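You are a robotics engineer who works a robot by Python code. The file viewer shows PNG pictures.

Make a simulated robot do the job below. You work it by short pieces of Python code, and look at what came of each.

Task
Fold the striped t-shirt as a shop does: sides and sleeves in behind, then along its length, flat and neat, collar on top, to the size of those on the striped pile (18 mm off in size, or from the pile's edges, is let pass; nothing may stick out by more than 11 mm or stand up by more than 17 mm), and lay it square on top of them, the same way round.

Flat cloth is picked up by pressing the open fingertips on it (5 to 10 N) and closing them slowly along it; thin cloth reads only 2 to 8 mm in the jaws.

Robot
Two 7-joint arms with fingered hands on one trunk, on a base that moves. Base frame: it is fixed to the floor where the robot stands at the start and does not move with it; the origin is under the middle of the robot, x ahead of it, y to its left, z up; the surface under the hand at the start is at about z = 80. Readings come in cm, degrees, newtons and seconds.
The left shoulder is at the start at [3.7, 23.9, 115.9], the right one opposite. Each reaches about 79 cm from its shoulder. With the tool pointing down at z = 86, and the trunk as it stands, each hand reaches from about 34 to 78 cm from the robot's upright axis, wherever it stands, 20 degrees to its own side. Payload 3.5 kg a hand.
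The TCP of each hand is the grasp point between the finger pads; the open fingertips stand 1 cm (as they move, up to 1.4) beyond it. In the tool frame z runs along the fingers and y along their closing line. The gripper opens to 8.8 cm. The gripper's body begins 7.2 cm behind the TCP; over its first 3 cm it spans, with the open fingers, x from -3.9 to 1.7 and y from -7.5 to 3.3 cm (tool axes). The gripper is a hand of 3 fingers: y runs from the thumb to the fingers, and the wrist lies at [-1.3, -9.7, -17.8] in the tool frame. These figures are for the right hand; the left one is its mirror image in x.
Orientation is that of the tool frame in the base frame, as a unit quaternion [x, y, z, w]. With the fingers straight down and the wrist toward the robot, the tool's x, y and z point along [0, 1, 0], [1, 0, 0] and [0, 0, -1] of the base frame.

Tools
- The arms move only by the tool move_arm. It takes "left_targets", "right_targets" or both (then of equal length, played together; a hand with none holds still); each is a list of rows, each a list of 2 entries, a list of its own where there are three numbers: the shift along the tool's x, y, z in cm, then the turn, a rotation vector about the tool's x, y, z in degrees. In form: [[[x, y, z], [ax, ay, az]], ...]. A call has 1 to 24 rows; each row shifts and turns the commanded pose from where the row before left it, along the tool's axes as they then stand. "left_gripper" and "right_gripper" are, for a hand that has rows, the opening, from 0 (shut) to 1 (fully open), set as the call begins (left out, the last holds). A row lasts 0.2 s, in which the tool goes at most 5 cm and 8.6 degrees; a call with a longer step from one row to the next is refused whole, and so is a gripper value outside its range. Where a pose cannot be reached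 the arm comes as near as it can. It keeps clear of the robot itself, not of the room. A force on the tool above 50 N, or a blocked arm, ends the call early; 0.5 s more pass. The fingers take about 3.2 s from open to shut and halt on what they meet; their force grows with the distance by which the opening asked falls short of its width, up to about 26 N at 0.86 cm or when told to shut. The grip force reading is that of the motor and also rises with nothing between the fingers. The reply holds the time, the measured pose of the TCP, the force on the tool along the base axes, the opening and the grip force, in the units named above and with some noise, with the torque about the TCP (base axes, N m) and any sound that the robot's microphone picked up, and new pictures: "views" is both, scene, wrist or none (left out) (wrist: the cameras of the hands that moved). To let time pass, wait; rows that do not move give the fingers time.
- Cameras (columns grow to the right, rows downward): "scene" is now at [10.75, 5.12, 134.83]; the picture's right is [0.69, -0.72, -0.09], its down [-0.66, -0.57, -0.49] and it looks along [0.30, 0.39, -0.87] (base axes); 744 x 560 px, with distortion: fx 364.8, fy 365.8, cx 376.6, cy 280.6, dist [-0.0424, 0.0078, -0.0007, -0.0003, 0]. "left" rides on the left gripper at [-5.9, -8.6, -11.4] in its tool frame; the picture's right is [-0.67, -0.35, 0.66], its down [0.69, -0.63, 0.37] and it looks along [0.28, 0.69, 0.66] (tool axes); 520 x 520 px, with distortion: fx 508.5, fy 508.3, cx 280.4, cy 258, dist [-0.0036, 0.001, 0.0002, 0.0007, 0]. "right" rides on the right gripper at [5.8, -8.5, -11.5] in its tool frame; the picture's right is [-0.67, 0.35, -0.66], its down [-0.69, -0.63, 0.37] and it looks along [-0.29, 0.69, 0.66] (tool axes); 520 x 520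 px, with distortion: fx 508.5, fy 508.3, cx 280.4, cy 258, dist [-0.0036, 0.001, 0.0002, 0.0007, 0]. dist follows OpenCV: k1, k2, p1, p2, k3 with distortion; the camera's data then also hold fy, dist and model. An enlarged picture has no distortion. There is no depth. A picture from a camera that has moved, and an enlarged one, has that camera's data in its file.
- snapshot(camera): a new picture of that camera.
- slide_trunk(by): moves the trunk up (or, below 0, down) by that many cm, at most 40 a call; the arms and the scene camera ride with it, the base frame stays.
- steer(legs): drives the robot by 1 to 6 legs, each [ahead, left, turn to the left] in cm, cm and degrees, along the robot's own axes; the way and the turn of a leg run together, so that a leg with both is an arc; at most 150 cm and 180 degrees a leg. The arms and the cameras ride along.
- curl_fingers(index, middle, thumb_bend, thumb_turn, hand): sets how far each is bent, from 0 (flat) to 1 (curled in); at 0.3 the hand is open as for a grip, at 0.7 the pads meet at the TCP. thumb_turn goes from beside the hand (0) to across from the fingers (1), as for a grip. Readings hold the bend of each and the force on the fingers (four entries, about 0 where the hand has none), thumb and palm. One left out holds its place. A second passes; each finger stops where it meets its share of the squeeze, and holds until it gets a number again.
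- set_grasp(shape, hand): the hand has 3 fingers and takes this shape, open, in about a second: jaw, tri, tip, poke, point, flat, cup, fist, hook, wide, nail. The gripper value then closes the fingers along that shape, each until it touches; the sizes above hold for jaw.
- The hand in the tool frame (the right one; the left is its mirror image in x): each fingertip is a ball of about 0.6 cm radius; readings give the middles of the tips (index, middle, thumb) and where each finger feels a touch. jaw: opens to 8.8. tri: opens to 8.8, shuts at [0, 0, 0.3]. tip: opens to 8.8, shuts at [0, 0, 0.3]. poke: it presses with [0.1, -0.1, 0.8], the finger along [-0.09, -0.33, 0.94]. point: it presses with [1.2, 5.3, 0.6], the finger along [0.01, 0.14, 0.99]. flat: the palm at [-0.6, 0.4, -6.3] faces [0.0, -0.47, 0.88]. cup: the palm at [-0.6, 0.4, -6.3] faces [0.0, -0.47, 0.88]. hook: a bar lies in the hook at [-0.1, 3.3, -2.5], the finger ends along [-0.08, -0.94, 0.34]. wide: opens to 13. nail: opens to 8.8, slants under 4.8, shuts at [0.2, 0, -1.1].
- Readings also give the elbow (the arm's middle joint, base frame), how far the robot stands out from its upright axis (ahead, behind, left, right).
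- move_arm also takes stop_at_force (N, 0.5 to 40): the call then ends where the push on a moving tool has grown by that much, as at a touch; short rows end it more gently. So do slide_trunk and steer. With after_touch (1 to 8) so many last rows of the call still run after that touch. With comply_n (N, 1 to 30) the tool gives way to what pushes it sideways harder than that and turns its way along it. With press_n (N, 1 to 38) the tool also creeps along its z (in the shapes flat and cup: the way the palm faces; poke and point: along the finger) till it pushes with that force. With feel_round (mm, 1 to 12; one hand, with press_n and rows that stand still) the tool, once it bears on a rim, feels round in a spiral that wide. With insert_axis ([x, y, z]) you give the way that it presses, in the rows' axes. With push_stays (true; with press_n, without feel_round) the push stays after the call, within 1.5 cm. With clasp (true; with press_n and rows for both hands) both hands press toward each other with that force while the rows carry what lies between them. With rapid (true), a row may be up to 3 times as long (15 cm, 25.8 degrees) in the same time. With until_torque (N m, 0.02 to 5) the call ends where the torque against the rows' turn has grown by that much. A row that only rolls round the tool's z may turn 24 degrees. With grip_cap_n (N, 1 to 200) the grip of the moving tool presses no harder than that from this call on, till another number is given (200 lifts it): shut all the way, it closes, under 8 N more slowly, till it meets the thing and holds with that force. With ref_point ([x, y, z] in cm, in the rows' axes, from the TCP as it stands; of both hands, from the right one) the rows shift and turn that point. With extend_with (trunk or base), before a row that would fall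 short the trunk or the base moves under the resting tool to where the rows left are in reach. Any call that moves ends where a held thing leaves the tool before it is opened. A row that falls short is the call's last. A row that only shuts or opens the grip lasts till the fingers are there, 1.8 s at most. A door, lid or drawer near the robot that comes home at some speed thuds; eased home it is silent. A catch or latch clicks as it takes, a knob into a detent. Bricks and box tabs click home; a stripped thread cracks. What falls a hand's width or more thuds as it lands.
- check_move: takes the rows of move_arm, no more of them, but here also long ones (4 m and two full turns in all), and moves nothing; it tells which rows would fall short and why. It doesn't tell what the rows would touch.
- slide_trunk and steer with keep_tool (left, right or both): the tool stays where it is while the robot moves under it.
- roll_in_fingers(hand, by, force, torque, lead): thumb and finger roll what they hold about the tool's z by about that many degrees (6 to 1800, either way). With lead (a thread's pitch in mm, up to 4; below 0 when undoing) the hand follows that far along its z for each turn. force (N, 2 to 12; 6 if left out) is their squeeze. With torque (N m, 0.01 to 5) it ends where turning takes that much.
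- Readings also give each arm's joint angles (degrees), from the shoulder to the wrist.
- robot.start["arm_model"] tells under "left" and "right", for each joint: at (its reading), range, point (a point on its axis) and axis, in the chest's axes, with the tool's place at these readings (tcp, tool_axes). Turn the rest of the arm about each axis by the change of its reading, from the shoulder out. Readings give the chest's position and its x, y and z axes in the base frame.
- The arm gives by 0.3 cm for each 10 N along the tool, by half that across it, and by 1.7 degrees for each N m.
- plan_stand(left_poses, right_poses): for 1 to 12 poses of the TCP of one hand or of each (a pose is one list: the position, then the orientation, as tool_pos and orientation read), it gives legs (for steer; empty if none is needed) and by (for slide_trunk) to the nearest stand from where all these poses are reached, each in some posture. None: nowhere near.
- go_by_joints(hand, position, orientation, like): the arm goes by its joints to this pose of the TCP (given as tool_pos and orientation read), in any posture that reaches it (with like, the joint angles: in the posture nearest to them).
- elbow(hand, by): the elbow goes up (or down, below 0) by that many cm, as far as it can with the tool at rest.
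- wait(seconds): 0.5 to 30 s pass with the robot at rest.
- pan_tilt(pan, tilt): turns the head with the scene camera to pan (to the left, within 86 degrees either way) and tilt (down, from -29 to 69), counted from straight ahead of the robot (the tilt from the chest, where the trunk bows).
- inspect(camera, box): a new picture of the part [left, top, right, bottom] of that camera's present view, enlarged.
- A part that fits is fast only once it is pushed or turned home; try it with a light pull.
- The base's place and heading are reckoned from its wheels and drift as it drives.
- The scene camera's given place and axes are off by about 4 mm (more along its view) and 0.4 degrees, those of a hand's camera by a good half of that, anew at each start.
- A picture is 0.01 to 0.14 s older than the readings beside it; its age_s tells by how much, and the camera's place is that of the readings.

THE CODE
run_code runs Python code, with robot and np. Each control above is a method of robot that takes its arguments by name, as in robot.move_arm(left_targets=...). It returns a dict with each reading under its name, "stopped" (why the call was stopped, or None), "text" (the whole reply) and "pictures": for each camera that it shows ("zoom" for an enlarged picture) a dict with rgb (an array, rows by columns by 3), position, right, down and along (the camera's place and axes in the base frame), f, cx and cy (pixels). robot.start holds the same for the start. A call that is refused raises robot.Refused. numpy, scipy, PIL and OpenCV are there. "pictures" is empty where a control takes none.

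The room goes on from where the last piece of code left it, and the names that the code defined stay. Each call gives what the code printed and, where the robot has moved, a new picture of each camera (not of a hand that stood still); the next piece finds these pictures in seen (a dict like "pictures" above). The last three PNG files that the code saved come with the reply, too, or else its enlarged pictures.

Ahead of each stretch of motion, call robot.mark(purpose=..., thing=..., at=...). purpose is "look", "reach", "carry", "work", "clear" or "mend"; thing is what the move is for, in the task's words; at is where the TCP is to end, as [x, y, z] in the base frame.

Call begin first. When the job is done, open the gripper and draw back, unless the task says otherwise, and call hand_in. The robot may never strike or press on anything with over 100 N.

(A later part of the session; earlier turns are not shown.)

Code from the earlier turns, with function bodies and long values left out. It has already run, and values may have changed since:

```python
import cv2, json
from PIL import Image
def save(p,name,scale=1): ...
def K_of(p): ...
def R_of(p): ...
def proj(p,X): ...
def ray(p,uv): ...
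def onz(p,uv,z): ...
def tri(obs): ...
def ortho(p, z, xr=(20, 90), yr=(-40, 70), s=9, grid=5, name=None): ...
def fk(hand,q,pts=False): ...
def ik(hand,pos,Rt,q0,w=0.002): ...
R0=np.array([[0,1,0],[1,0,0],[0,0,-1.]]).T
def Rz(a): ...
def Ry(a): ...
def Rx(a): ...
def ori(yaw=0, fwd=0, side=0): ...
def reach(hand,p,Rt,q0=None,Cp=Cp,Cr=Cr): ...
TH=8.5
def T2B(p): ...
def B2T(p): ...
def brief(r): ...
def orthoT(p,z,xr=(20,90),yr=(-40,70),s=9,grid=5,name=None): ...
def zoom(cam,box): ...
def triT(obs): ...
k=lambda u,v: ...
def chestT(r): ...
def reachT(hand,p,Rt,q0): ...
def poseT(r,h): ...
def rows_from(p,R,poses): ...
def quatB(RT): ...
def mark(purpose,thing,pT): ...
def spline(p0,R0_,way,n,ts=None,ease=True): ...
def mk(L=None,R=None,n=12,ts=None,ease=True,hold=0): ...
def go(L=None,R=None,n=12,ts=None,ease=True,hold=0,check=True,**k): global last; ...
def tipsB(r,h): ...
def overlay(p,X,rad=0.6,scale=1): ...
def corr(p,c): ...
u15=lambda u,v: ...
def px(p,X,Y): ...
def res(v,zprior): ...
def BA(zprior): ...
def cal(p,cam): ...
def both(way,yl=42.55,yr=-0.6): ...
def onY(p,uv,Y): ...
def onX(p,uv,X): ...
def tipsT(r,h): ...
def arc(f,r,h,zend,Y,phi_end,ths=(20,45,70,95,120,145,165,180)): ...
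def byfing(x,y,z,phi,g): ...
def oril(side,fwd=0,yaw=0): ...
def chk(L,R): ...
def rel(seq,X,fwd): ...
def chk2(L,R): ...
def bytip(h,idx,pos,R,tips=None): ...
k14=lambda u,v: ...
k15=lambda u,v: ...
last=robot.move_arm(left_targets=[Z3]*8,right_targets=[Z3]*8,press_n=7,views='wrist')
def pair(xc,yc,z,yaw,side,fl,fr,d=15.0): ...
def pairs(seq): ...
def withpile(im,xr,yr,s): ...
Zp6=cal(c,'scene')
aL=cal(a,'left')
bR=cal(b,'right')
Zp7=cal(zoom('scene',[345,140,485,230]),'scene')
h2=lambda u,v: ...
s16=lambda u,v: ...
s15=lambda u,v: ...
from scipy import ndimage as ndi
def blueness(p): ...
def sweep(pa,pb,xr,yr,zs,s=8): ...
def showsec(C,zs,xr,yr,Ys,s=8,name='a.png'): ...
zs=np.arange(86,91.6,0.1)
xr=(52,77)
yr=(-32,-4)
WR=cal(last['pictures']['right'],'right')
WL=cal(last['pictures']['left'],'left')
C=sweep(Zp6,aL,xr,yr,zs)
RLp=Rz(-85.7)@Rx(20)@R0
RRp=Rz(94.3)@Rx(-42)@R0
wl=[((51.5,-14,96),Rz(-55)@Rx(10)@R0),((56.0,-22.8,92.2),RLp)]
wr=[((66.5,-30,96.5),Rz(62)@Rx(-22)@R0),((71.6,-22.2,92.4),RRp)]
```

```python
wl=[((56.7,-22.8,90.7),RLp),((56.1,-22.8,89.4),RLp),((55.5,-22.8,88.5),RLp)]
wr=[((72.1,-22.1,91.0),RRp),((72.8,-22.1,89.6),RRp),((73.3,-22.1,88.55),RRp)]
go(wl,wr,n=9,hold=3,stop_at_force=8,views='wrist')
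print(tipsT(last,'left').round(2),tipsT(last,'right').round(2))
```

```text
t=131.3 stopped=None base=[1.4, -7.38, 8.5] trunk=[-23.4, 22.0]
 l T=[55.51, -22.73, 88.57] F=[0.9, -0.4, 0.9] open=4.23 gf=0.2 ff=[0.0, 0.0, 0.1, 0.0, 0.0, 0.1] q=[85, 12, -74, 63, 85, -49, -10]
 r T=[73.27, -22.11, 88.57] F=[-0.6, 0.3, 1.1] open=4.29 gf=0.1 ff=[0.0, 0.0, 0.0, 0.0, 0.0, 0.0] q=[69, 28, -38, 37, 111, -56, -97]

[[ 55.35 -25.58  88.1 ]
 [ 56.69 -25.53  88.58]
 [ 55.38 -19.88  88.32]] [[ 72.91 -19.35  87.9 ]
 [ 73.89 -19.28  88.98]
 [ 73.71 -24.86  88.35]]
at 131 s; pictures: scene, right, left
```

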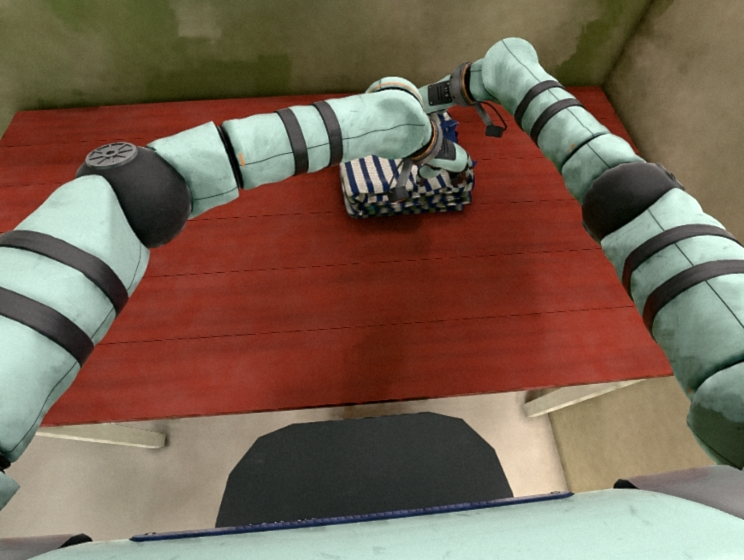

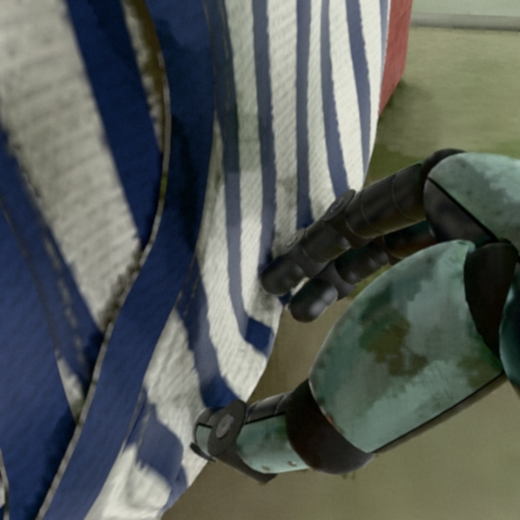

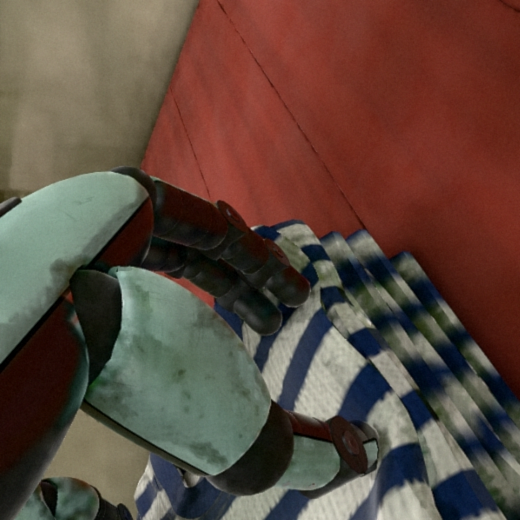

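```python
go([((55.4,-22.75,87.9),RLp)],[((73.3,-22.1,87.95),RRp)],n=4,hold=4,stop_at_force=7)
print(tipsT(last,'left').round(2),tipsT(last,'right').round(2))
go([((55.4,-22.75,90),RLp),((55.9,-22.8,92.2),RLp)],[((73.3,-22.1,90),RRp),((71.6,-22.1,92.5),RRp)],n=6,views='wrist')
```

```text
t=133.3 stopped=None base=[1.4, -7.38, 8.5] trunk=[-23.4, 22.0]
 l T=[55.4, -22.76, 87.98] F=[1.4, 0.1, 4.2] open=4.41 gf=0.0 ff=[0.0, 0.1, 0.1, 0.1, 0.0, 0.0] q=[85, 12, -76, 62, 85, -48, -10]
 r T=[73.39, -22.11, 88.06] F=[0.9, -1.8, 2.6] open=4.38 gf=0.2 ff=[0.0, 0.1, 0.0, 0.0, 0.1, 0.0] q=[70, 27, -37, 33, 112, -58, -100]

[[ 55.25 -25.61  87.51]
 [ 56.58 -25.56  87.99]
 [ 55.32 -19.88  87.77]] [[ 73.07 -19.41  87.43]
 [ 73.99 -19.27  88.46]
 [ 73.77 -25.01  87.93]]
t=135.1 stopped=None base=[1.4, -7.38, 8.5] trunk=[-23.4, 22.0]
 l T=[55.8, -22.9, 92.11] F=[-0.1, 0.4, -1.0] open=4.41 gf=0.0 ff=[0.1, 0.1, 0.0, 0.0, 0.0, 0.1] q=[89, 13, -74, 64, 89, -52, -8]
 r T=[71.53, -22.16, 92.32] F=[1.1, 0.4, -1.5] open=4.49 gf=0.1 ff=[0.0, 0.0, 0.0, 0.1, 0.1, 0.1] q=[68, 36, -43, 53, 109, -56, -84]
at 135 s; pictures: scene, right, left
```

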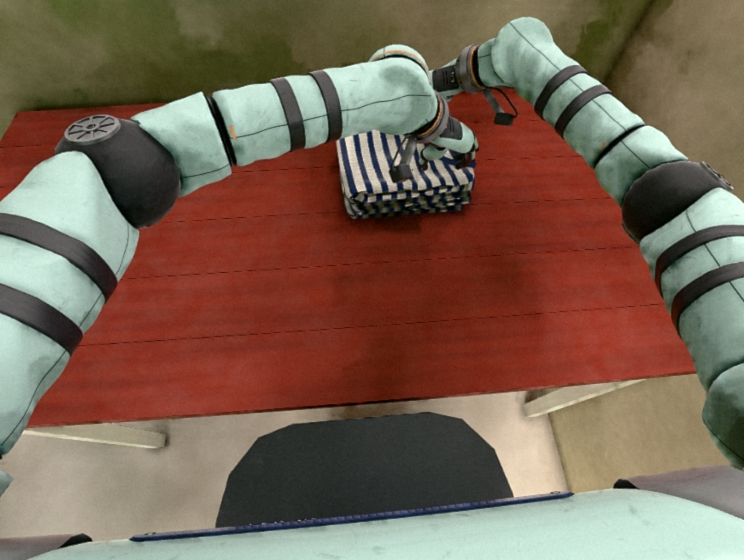

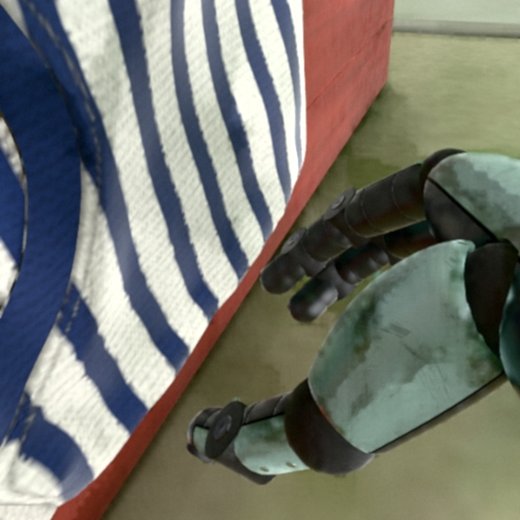

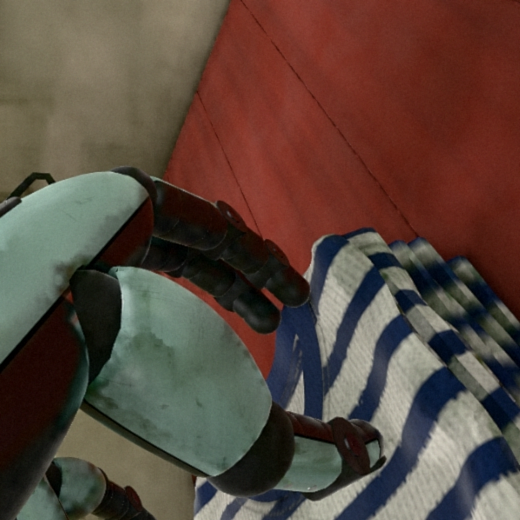

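```python
WR=cal(last['pictures']['right'],'right'); WL=cal(last['pictures']['left'],'left')
print(B2T(WR['position']).round(1),B2T(WL['position']).round(1))
sil=[(70,500),(130,433),(182,368),(214,318),(245,275),(270,237),(289,200),(302,163),(306,120),(304,60)]
for X in (72.5,73.5): print(X, onX(WR,sil,X)[:,1:].round(1).tolist())
c=zoom('scene',[330,125,490,235]); save(c,'a.png',1.6); Zp8=cal(c,'scene')
a=zoom('left',[260,220,520,520]); save(a,'b.png',1.8); aL=cal(a,'left')
```

```text
[ 59.9 -31.7  96.9] [ 45.8 -15.3 101.2]
72.5 [[-27.6, 89.1], [-25.4, 89.5], [-22.8, 89.7], [-20.3, 89.6], [-17.7, 89.7], [-15.0, 89.6], [-11.8, 89.3], [-7.9, 88.7], [-2.1, 87.0], [10.3, 82.6]]
73.5 [[-27.3, 88.5], [-24.9, 88.9], [-22.1, 89.1], [-19.4, 89.0], [-16.6, 89.1], [-13.7, 89.1], [-10.2, 88.7], [-6.0, 88.0], [0.3, 86.2], [13.6, 81.5]]
at 135 s; pictures: a.png, b.png
```

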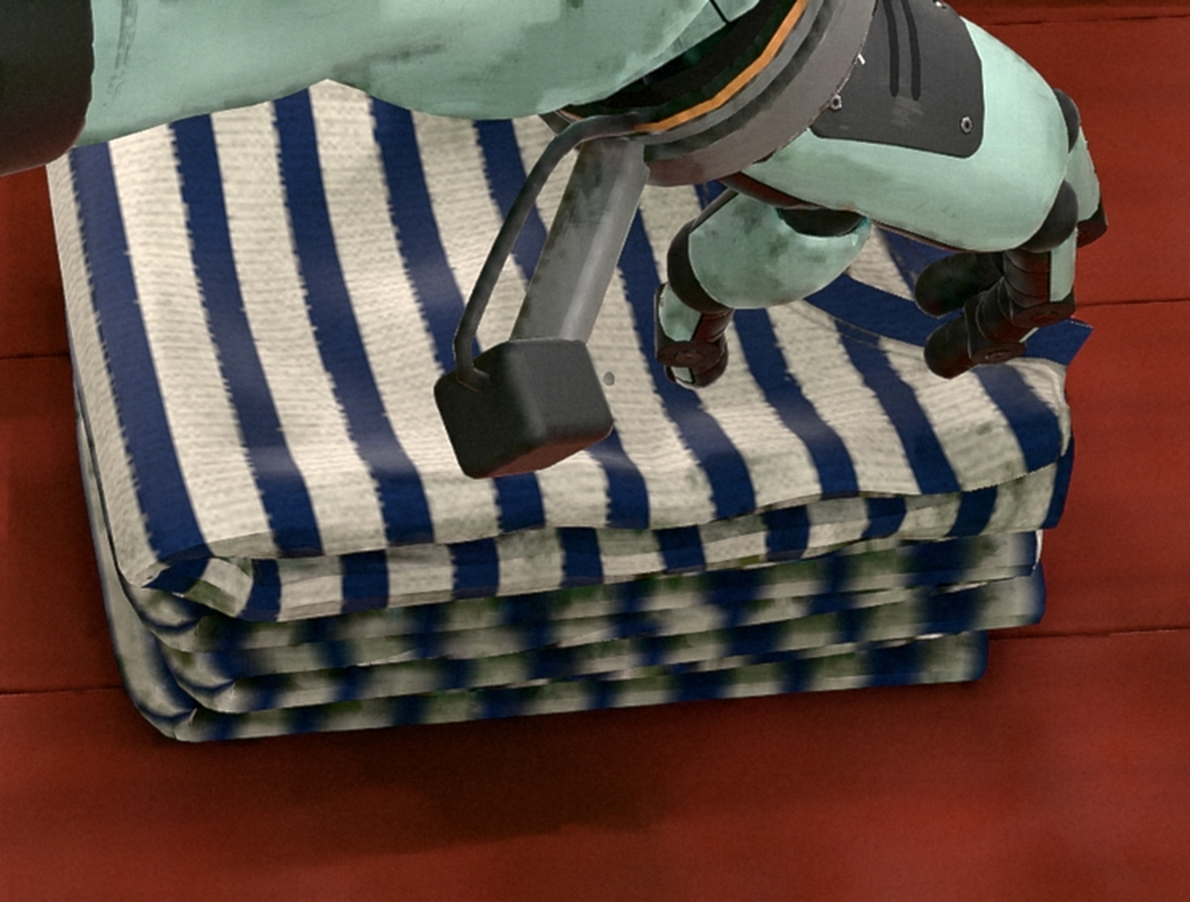

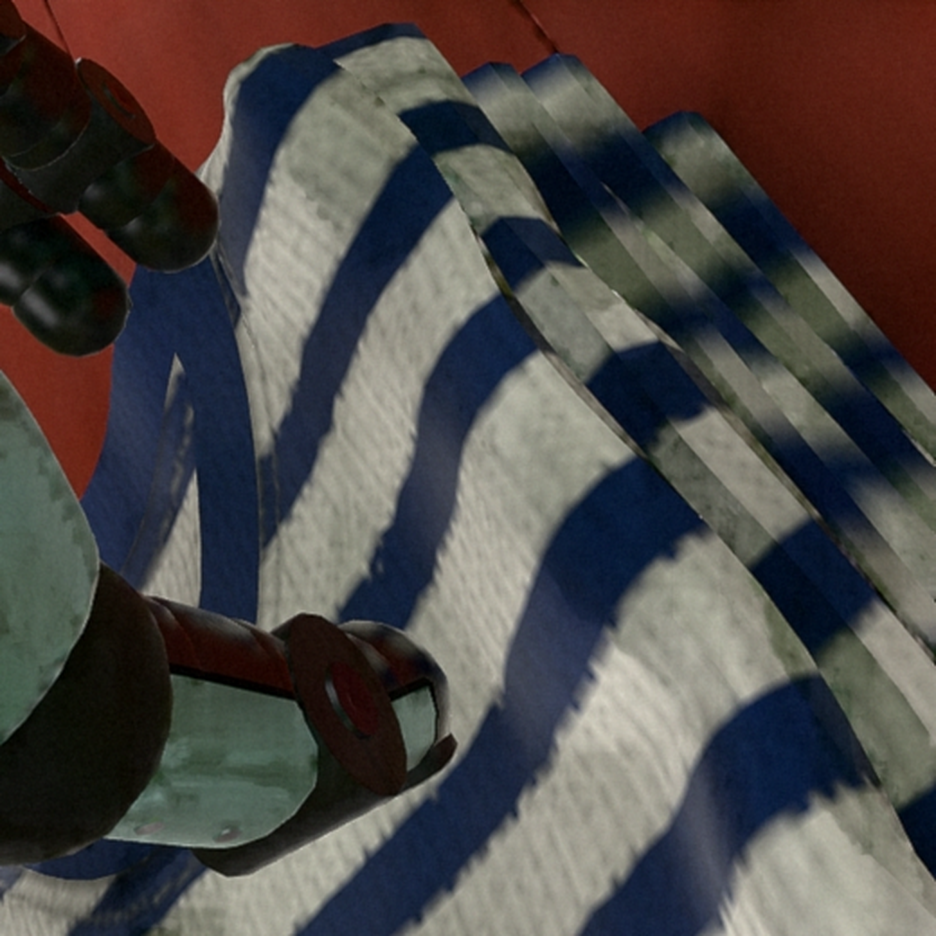

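```python
mark('clear','folded striped t-shirt on the pile',(60,-33,101))
wl=[((52,-16,97),Rz(-65)@Rx(12)@R0),((44,4,101),oril(0,0,-35))]
wr=[((67,-27,97),Rz(82)@Rx(-24)@R0),((61,-33,101),oril(0,0,68))]
go(wl,wr,n=12,left_gripper=1,right_gripper=1,views='wrist')
Zf=cal(zoom('scene',[320,85,490,235]),'scene'); save(Zf,'a.png',1.5)
WR=cal(last['pictures']['right'],'right'); WL=cal(last['pictures']['left'],'left')
zs=np.arange(86,91.6,0.1); xr=(52,77); yr=(-32,-4)
C=sweep(Zf,WR,xr,yr,zs); showsec(C,zs,xr,yr,[-9,-12,-15,-18,-21,-24],name='b.png')
xr2=(48,80); yr2=(-34,-2)
Image.fromarray(withpile(orthoT(Zf,88.4,xr=xr2,yr=yr2,s=27,grid=1),xr2,yr2,27)).save('c.png')
```

```text
t=137.9 stopped=None base=[1.4, -7.38, 8.5] trunk=[-23.4, 22.0]
 l T=[44.02, 4.08, 100.9] F=[1.1, -1.2, 1.1] open=8.32 gf=0.0 ff=[0.0, 0.0, 0.0, 0.1, 0.0, 0.1] q=[87, 71, -72, 130, 86, -69, 72]
 r T=[60.97, -32.99, 101.06] F=[1.5, 1.4, -0.9] open=8.7 gf=0.1 ff=[0.0, 0.1, 0.1, 0.0, 0.0, 0.0] q=[76, 58, -50, 65, 134, -88, -24]
at 138 s; pictures: scene, right, left, a.png, b.png, c.png
```

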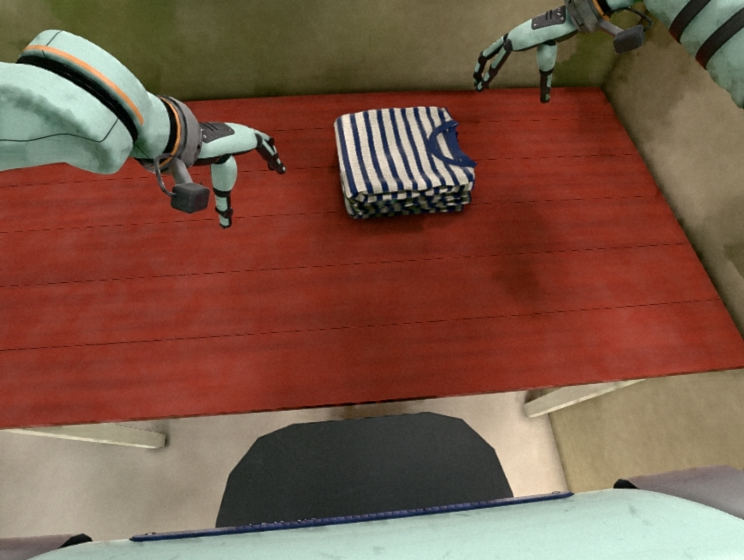

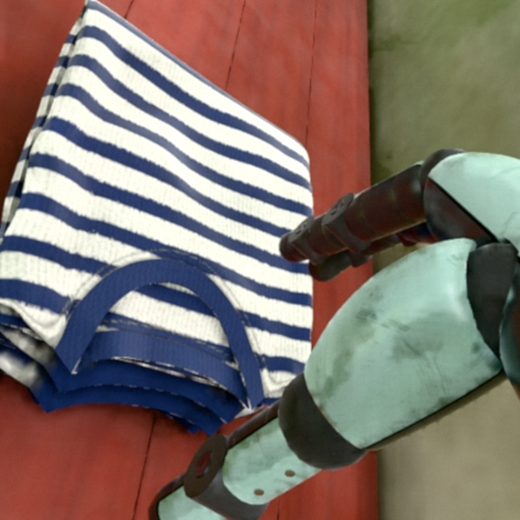

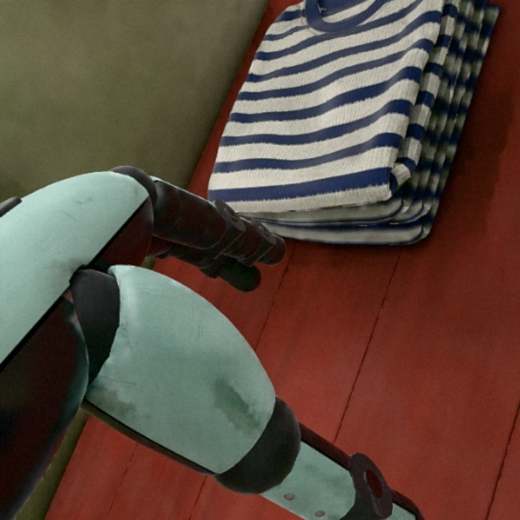

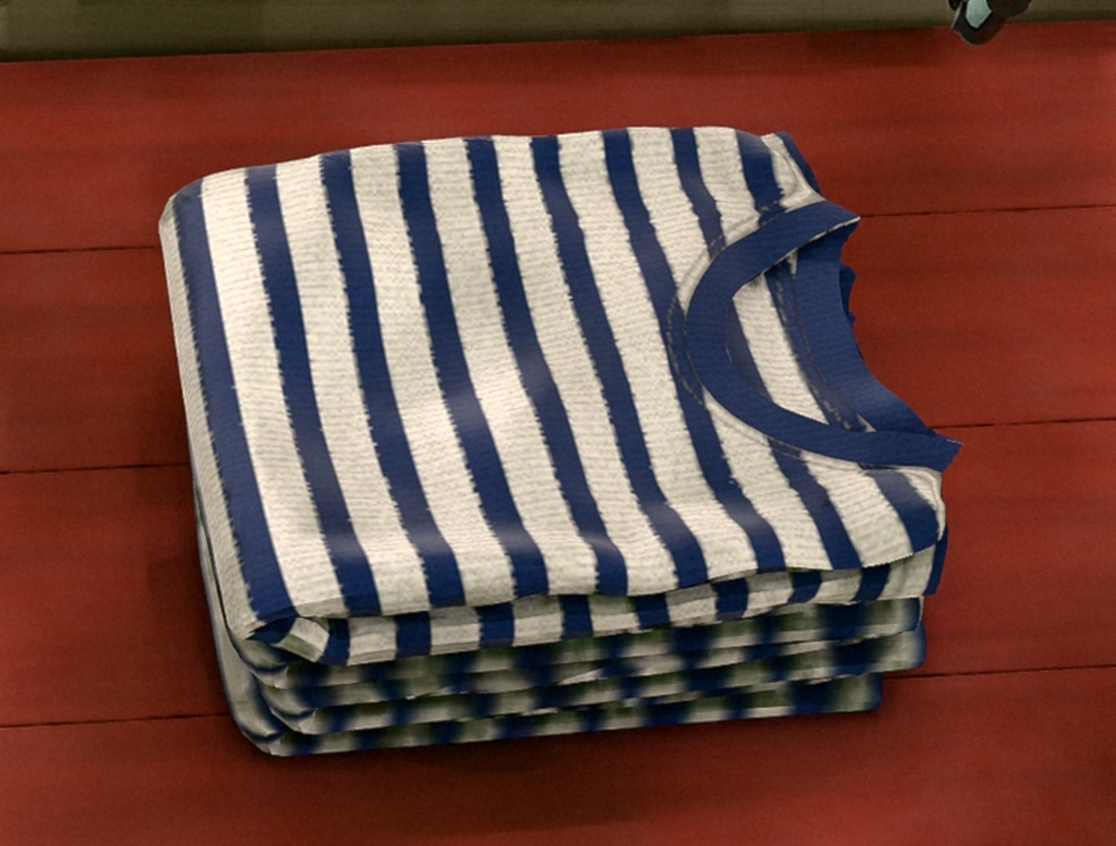

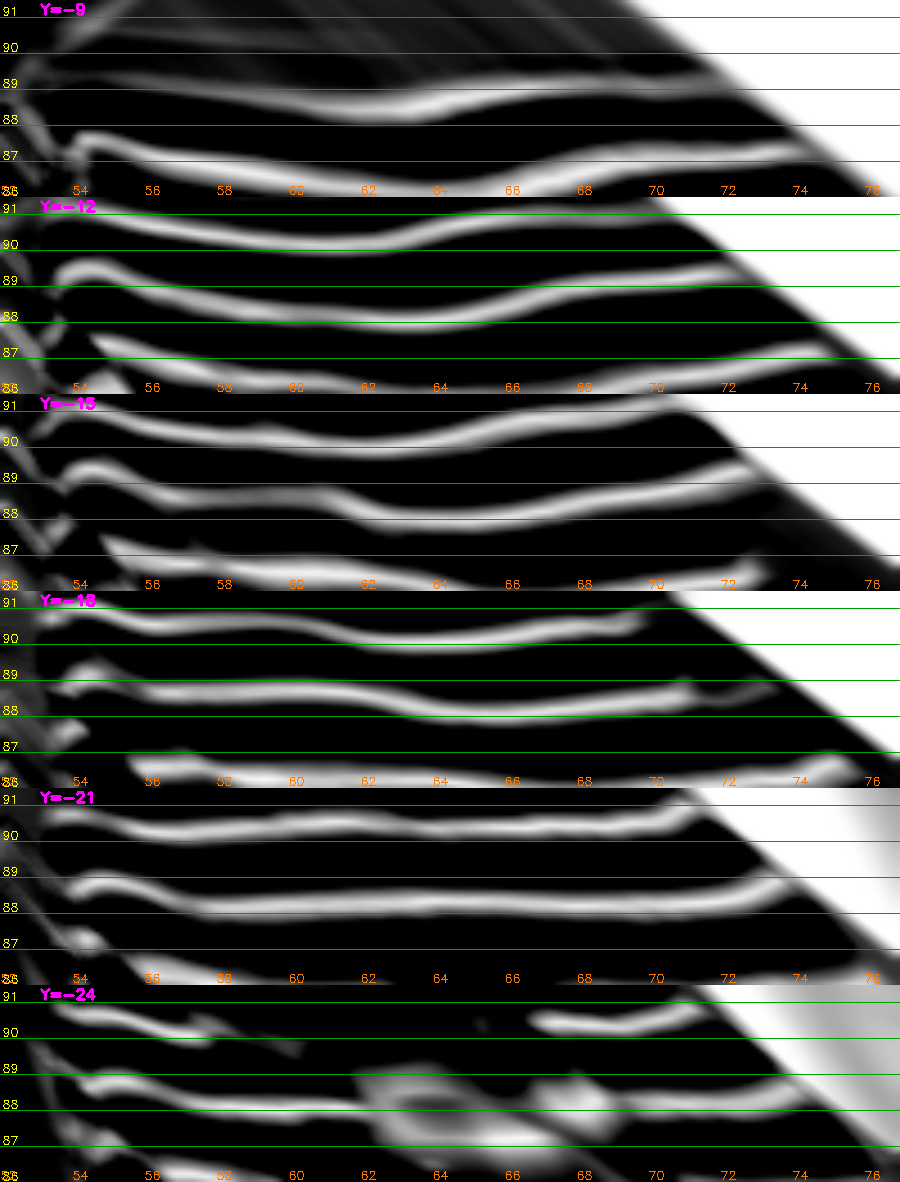

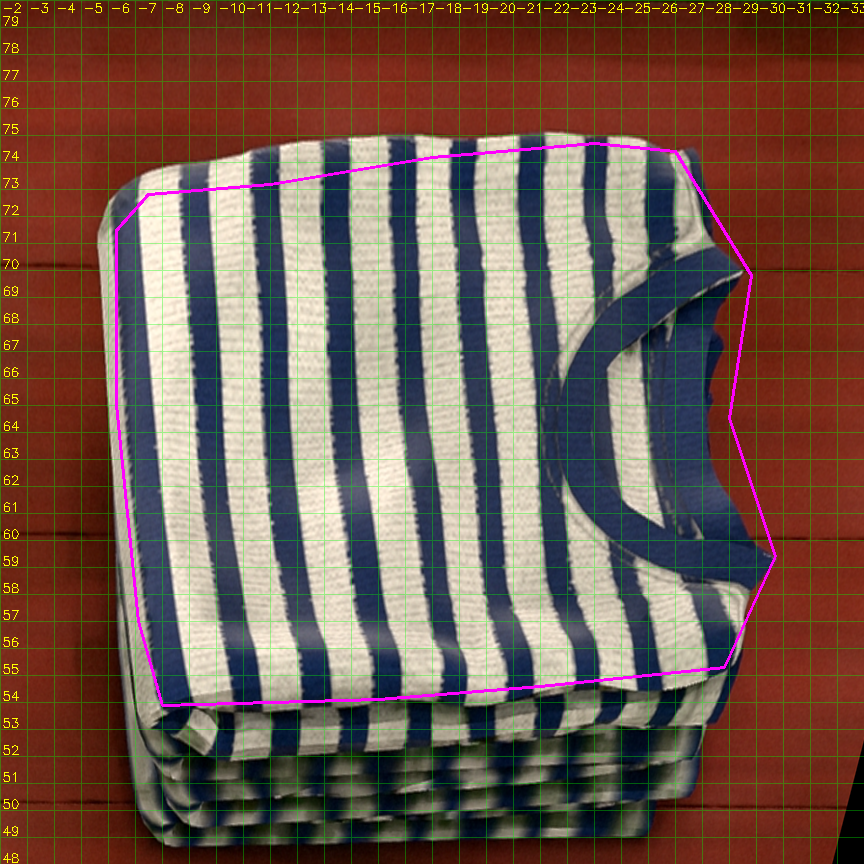

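```python
a=zoom('right',[0,220,330,450]); save(a,'a.png',2.2); aR=cal(a,'right')
b=zoom('left',[290,0,520,260]); save(b,'b.png',2); bL=cal(b,'left')
print('near tip',end=' '); triT([(WR,(72,373)),(Zf,s15(963,443))])
print('far tip',end=' '); triT([(WR,(250,409)),(Zf,s15(860,217))])
print('near crest corner',end=' '); triT([(WR,(88,0)),(WL,(390,198)),(Zf,s15(248,640))])
print('far crest corner',end=' '); triT([(WR,(307,152)),(WL,(208,192)),(Zf,s15(172,197))])
Image.fromarray(withpile(orthoT(WR,87.6,xr=xr2,yr=yr2,s=27,grid=1),xr2,yr2,27)).save('c.png')
```

```text
near tip [ 59.63 -30.99  87.98] [[2.0, -1.0], [1.3, 1.5]]
far tip [ 70.73 -29.87  87.63] [[1.8, -0.7], [0.8, 2.1]]
near crest corner [53.13 -7.41 88.38] [[-0.6, 1.4], [1.7, -2.7], [-5.5, -1.6]]
far crest corner [73.21 -6.61 88.27] [[-0.8, -2.1], [0.8, 5.1], [9.4, -6.5]]
at 138 s; pictures: a.png, b.png, c.png
```

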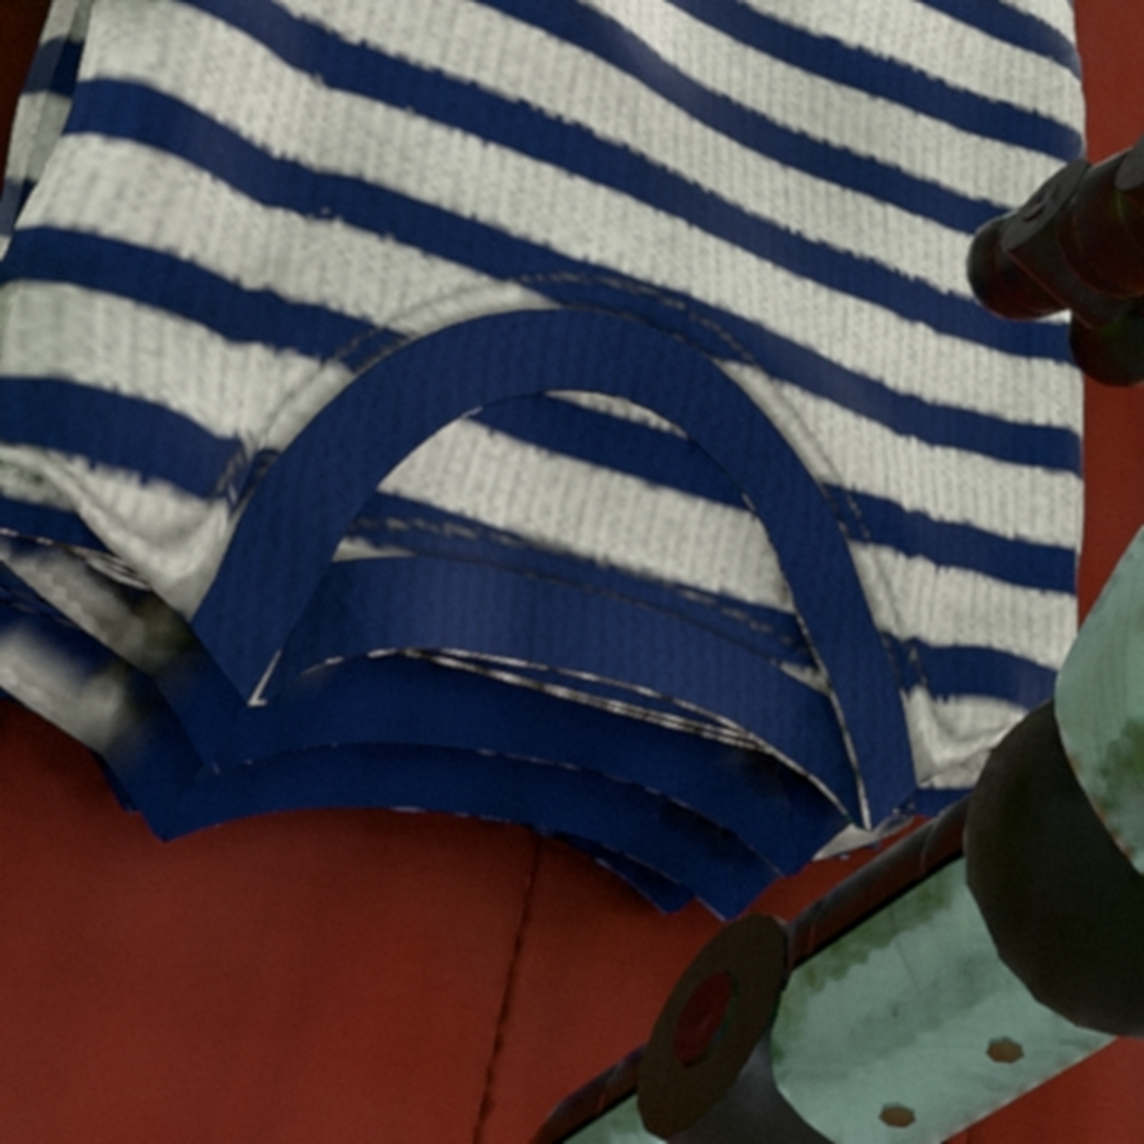

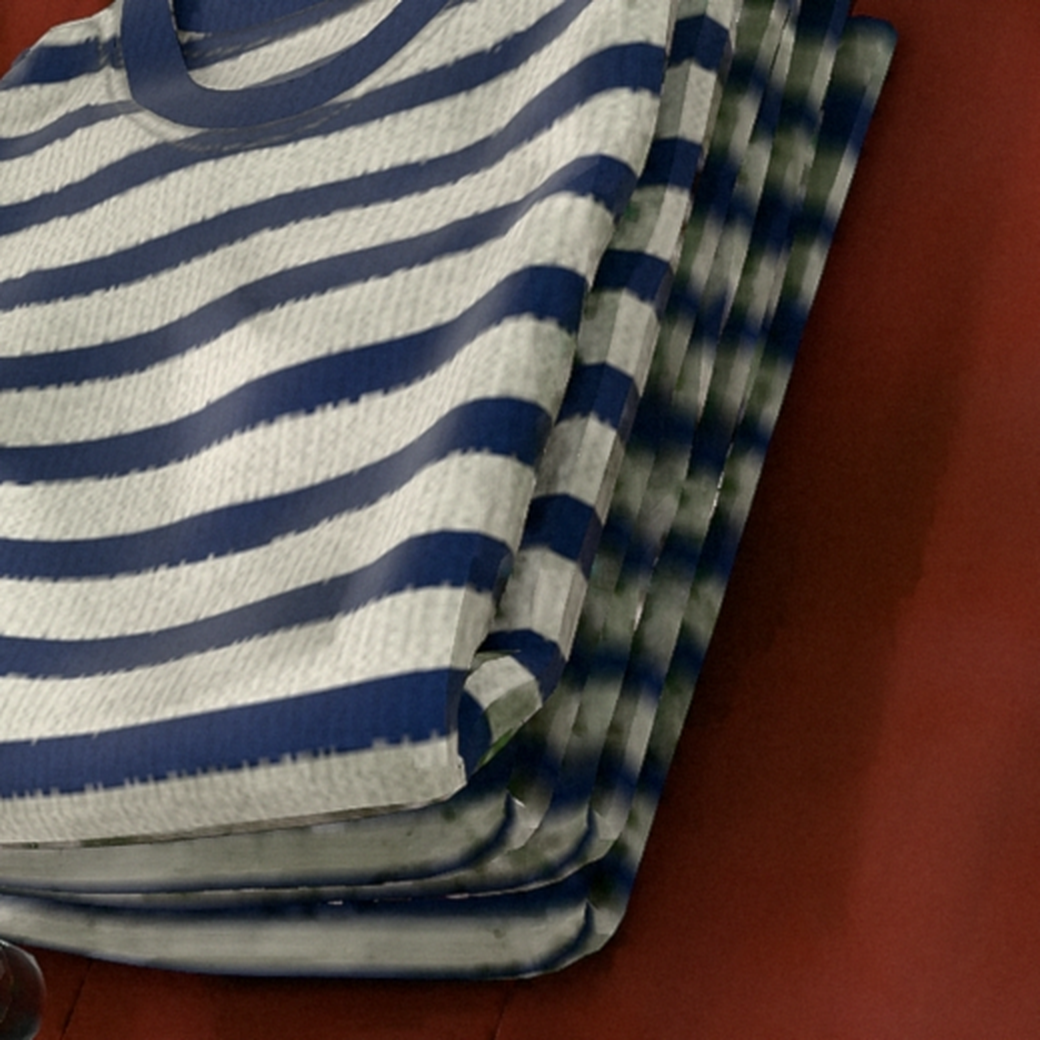

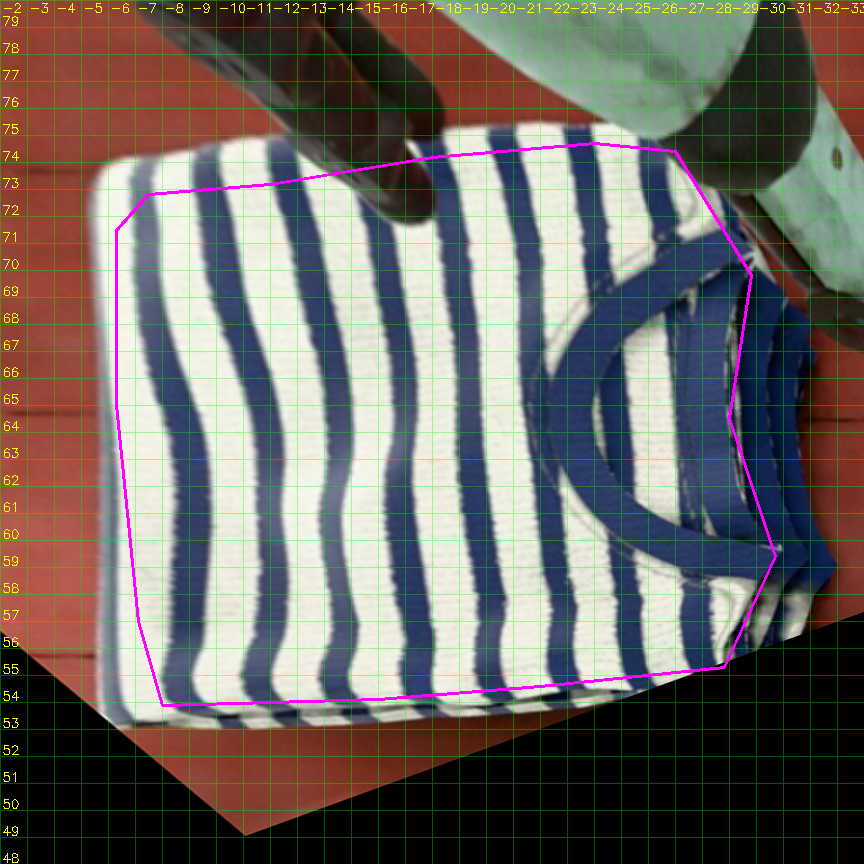

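Request:
hand_in()

```text
Handed in.
```

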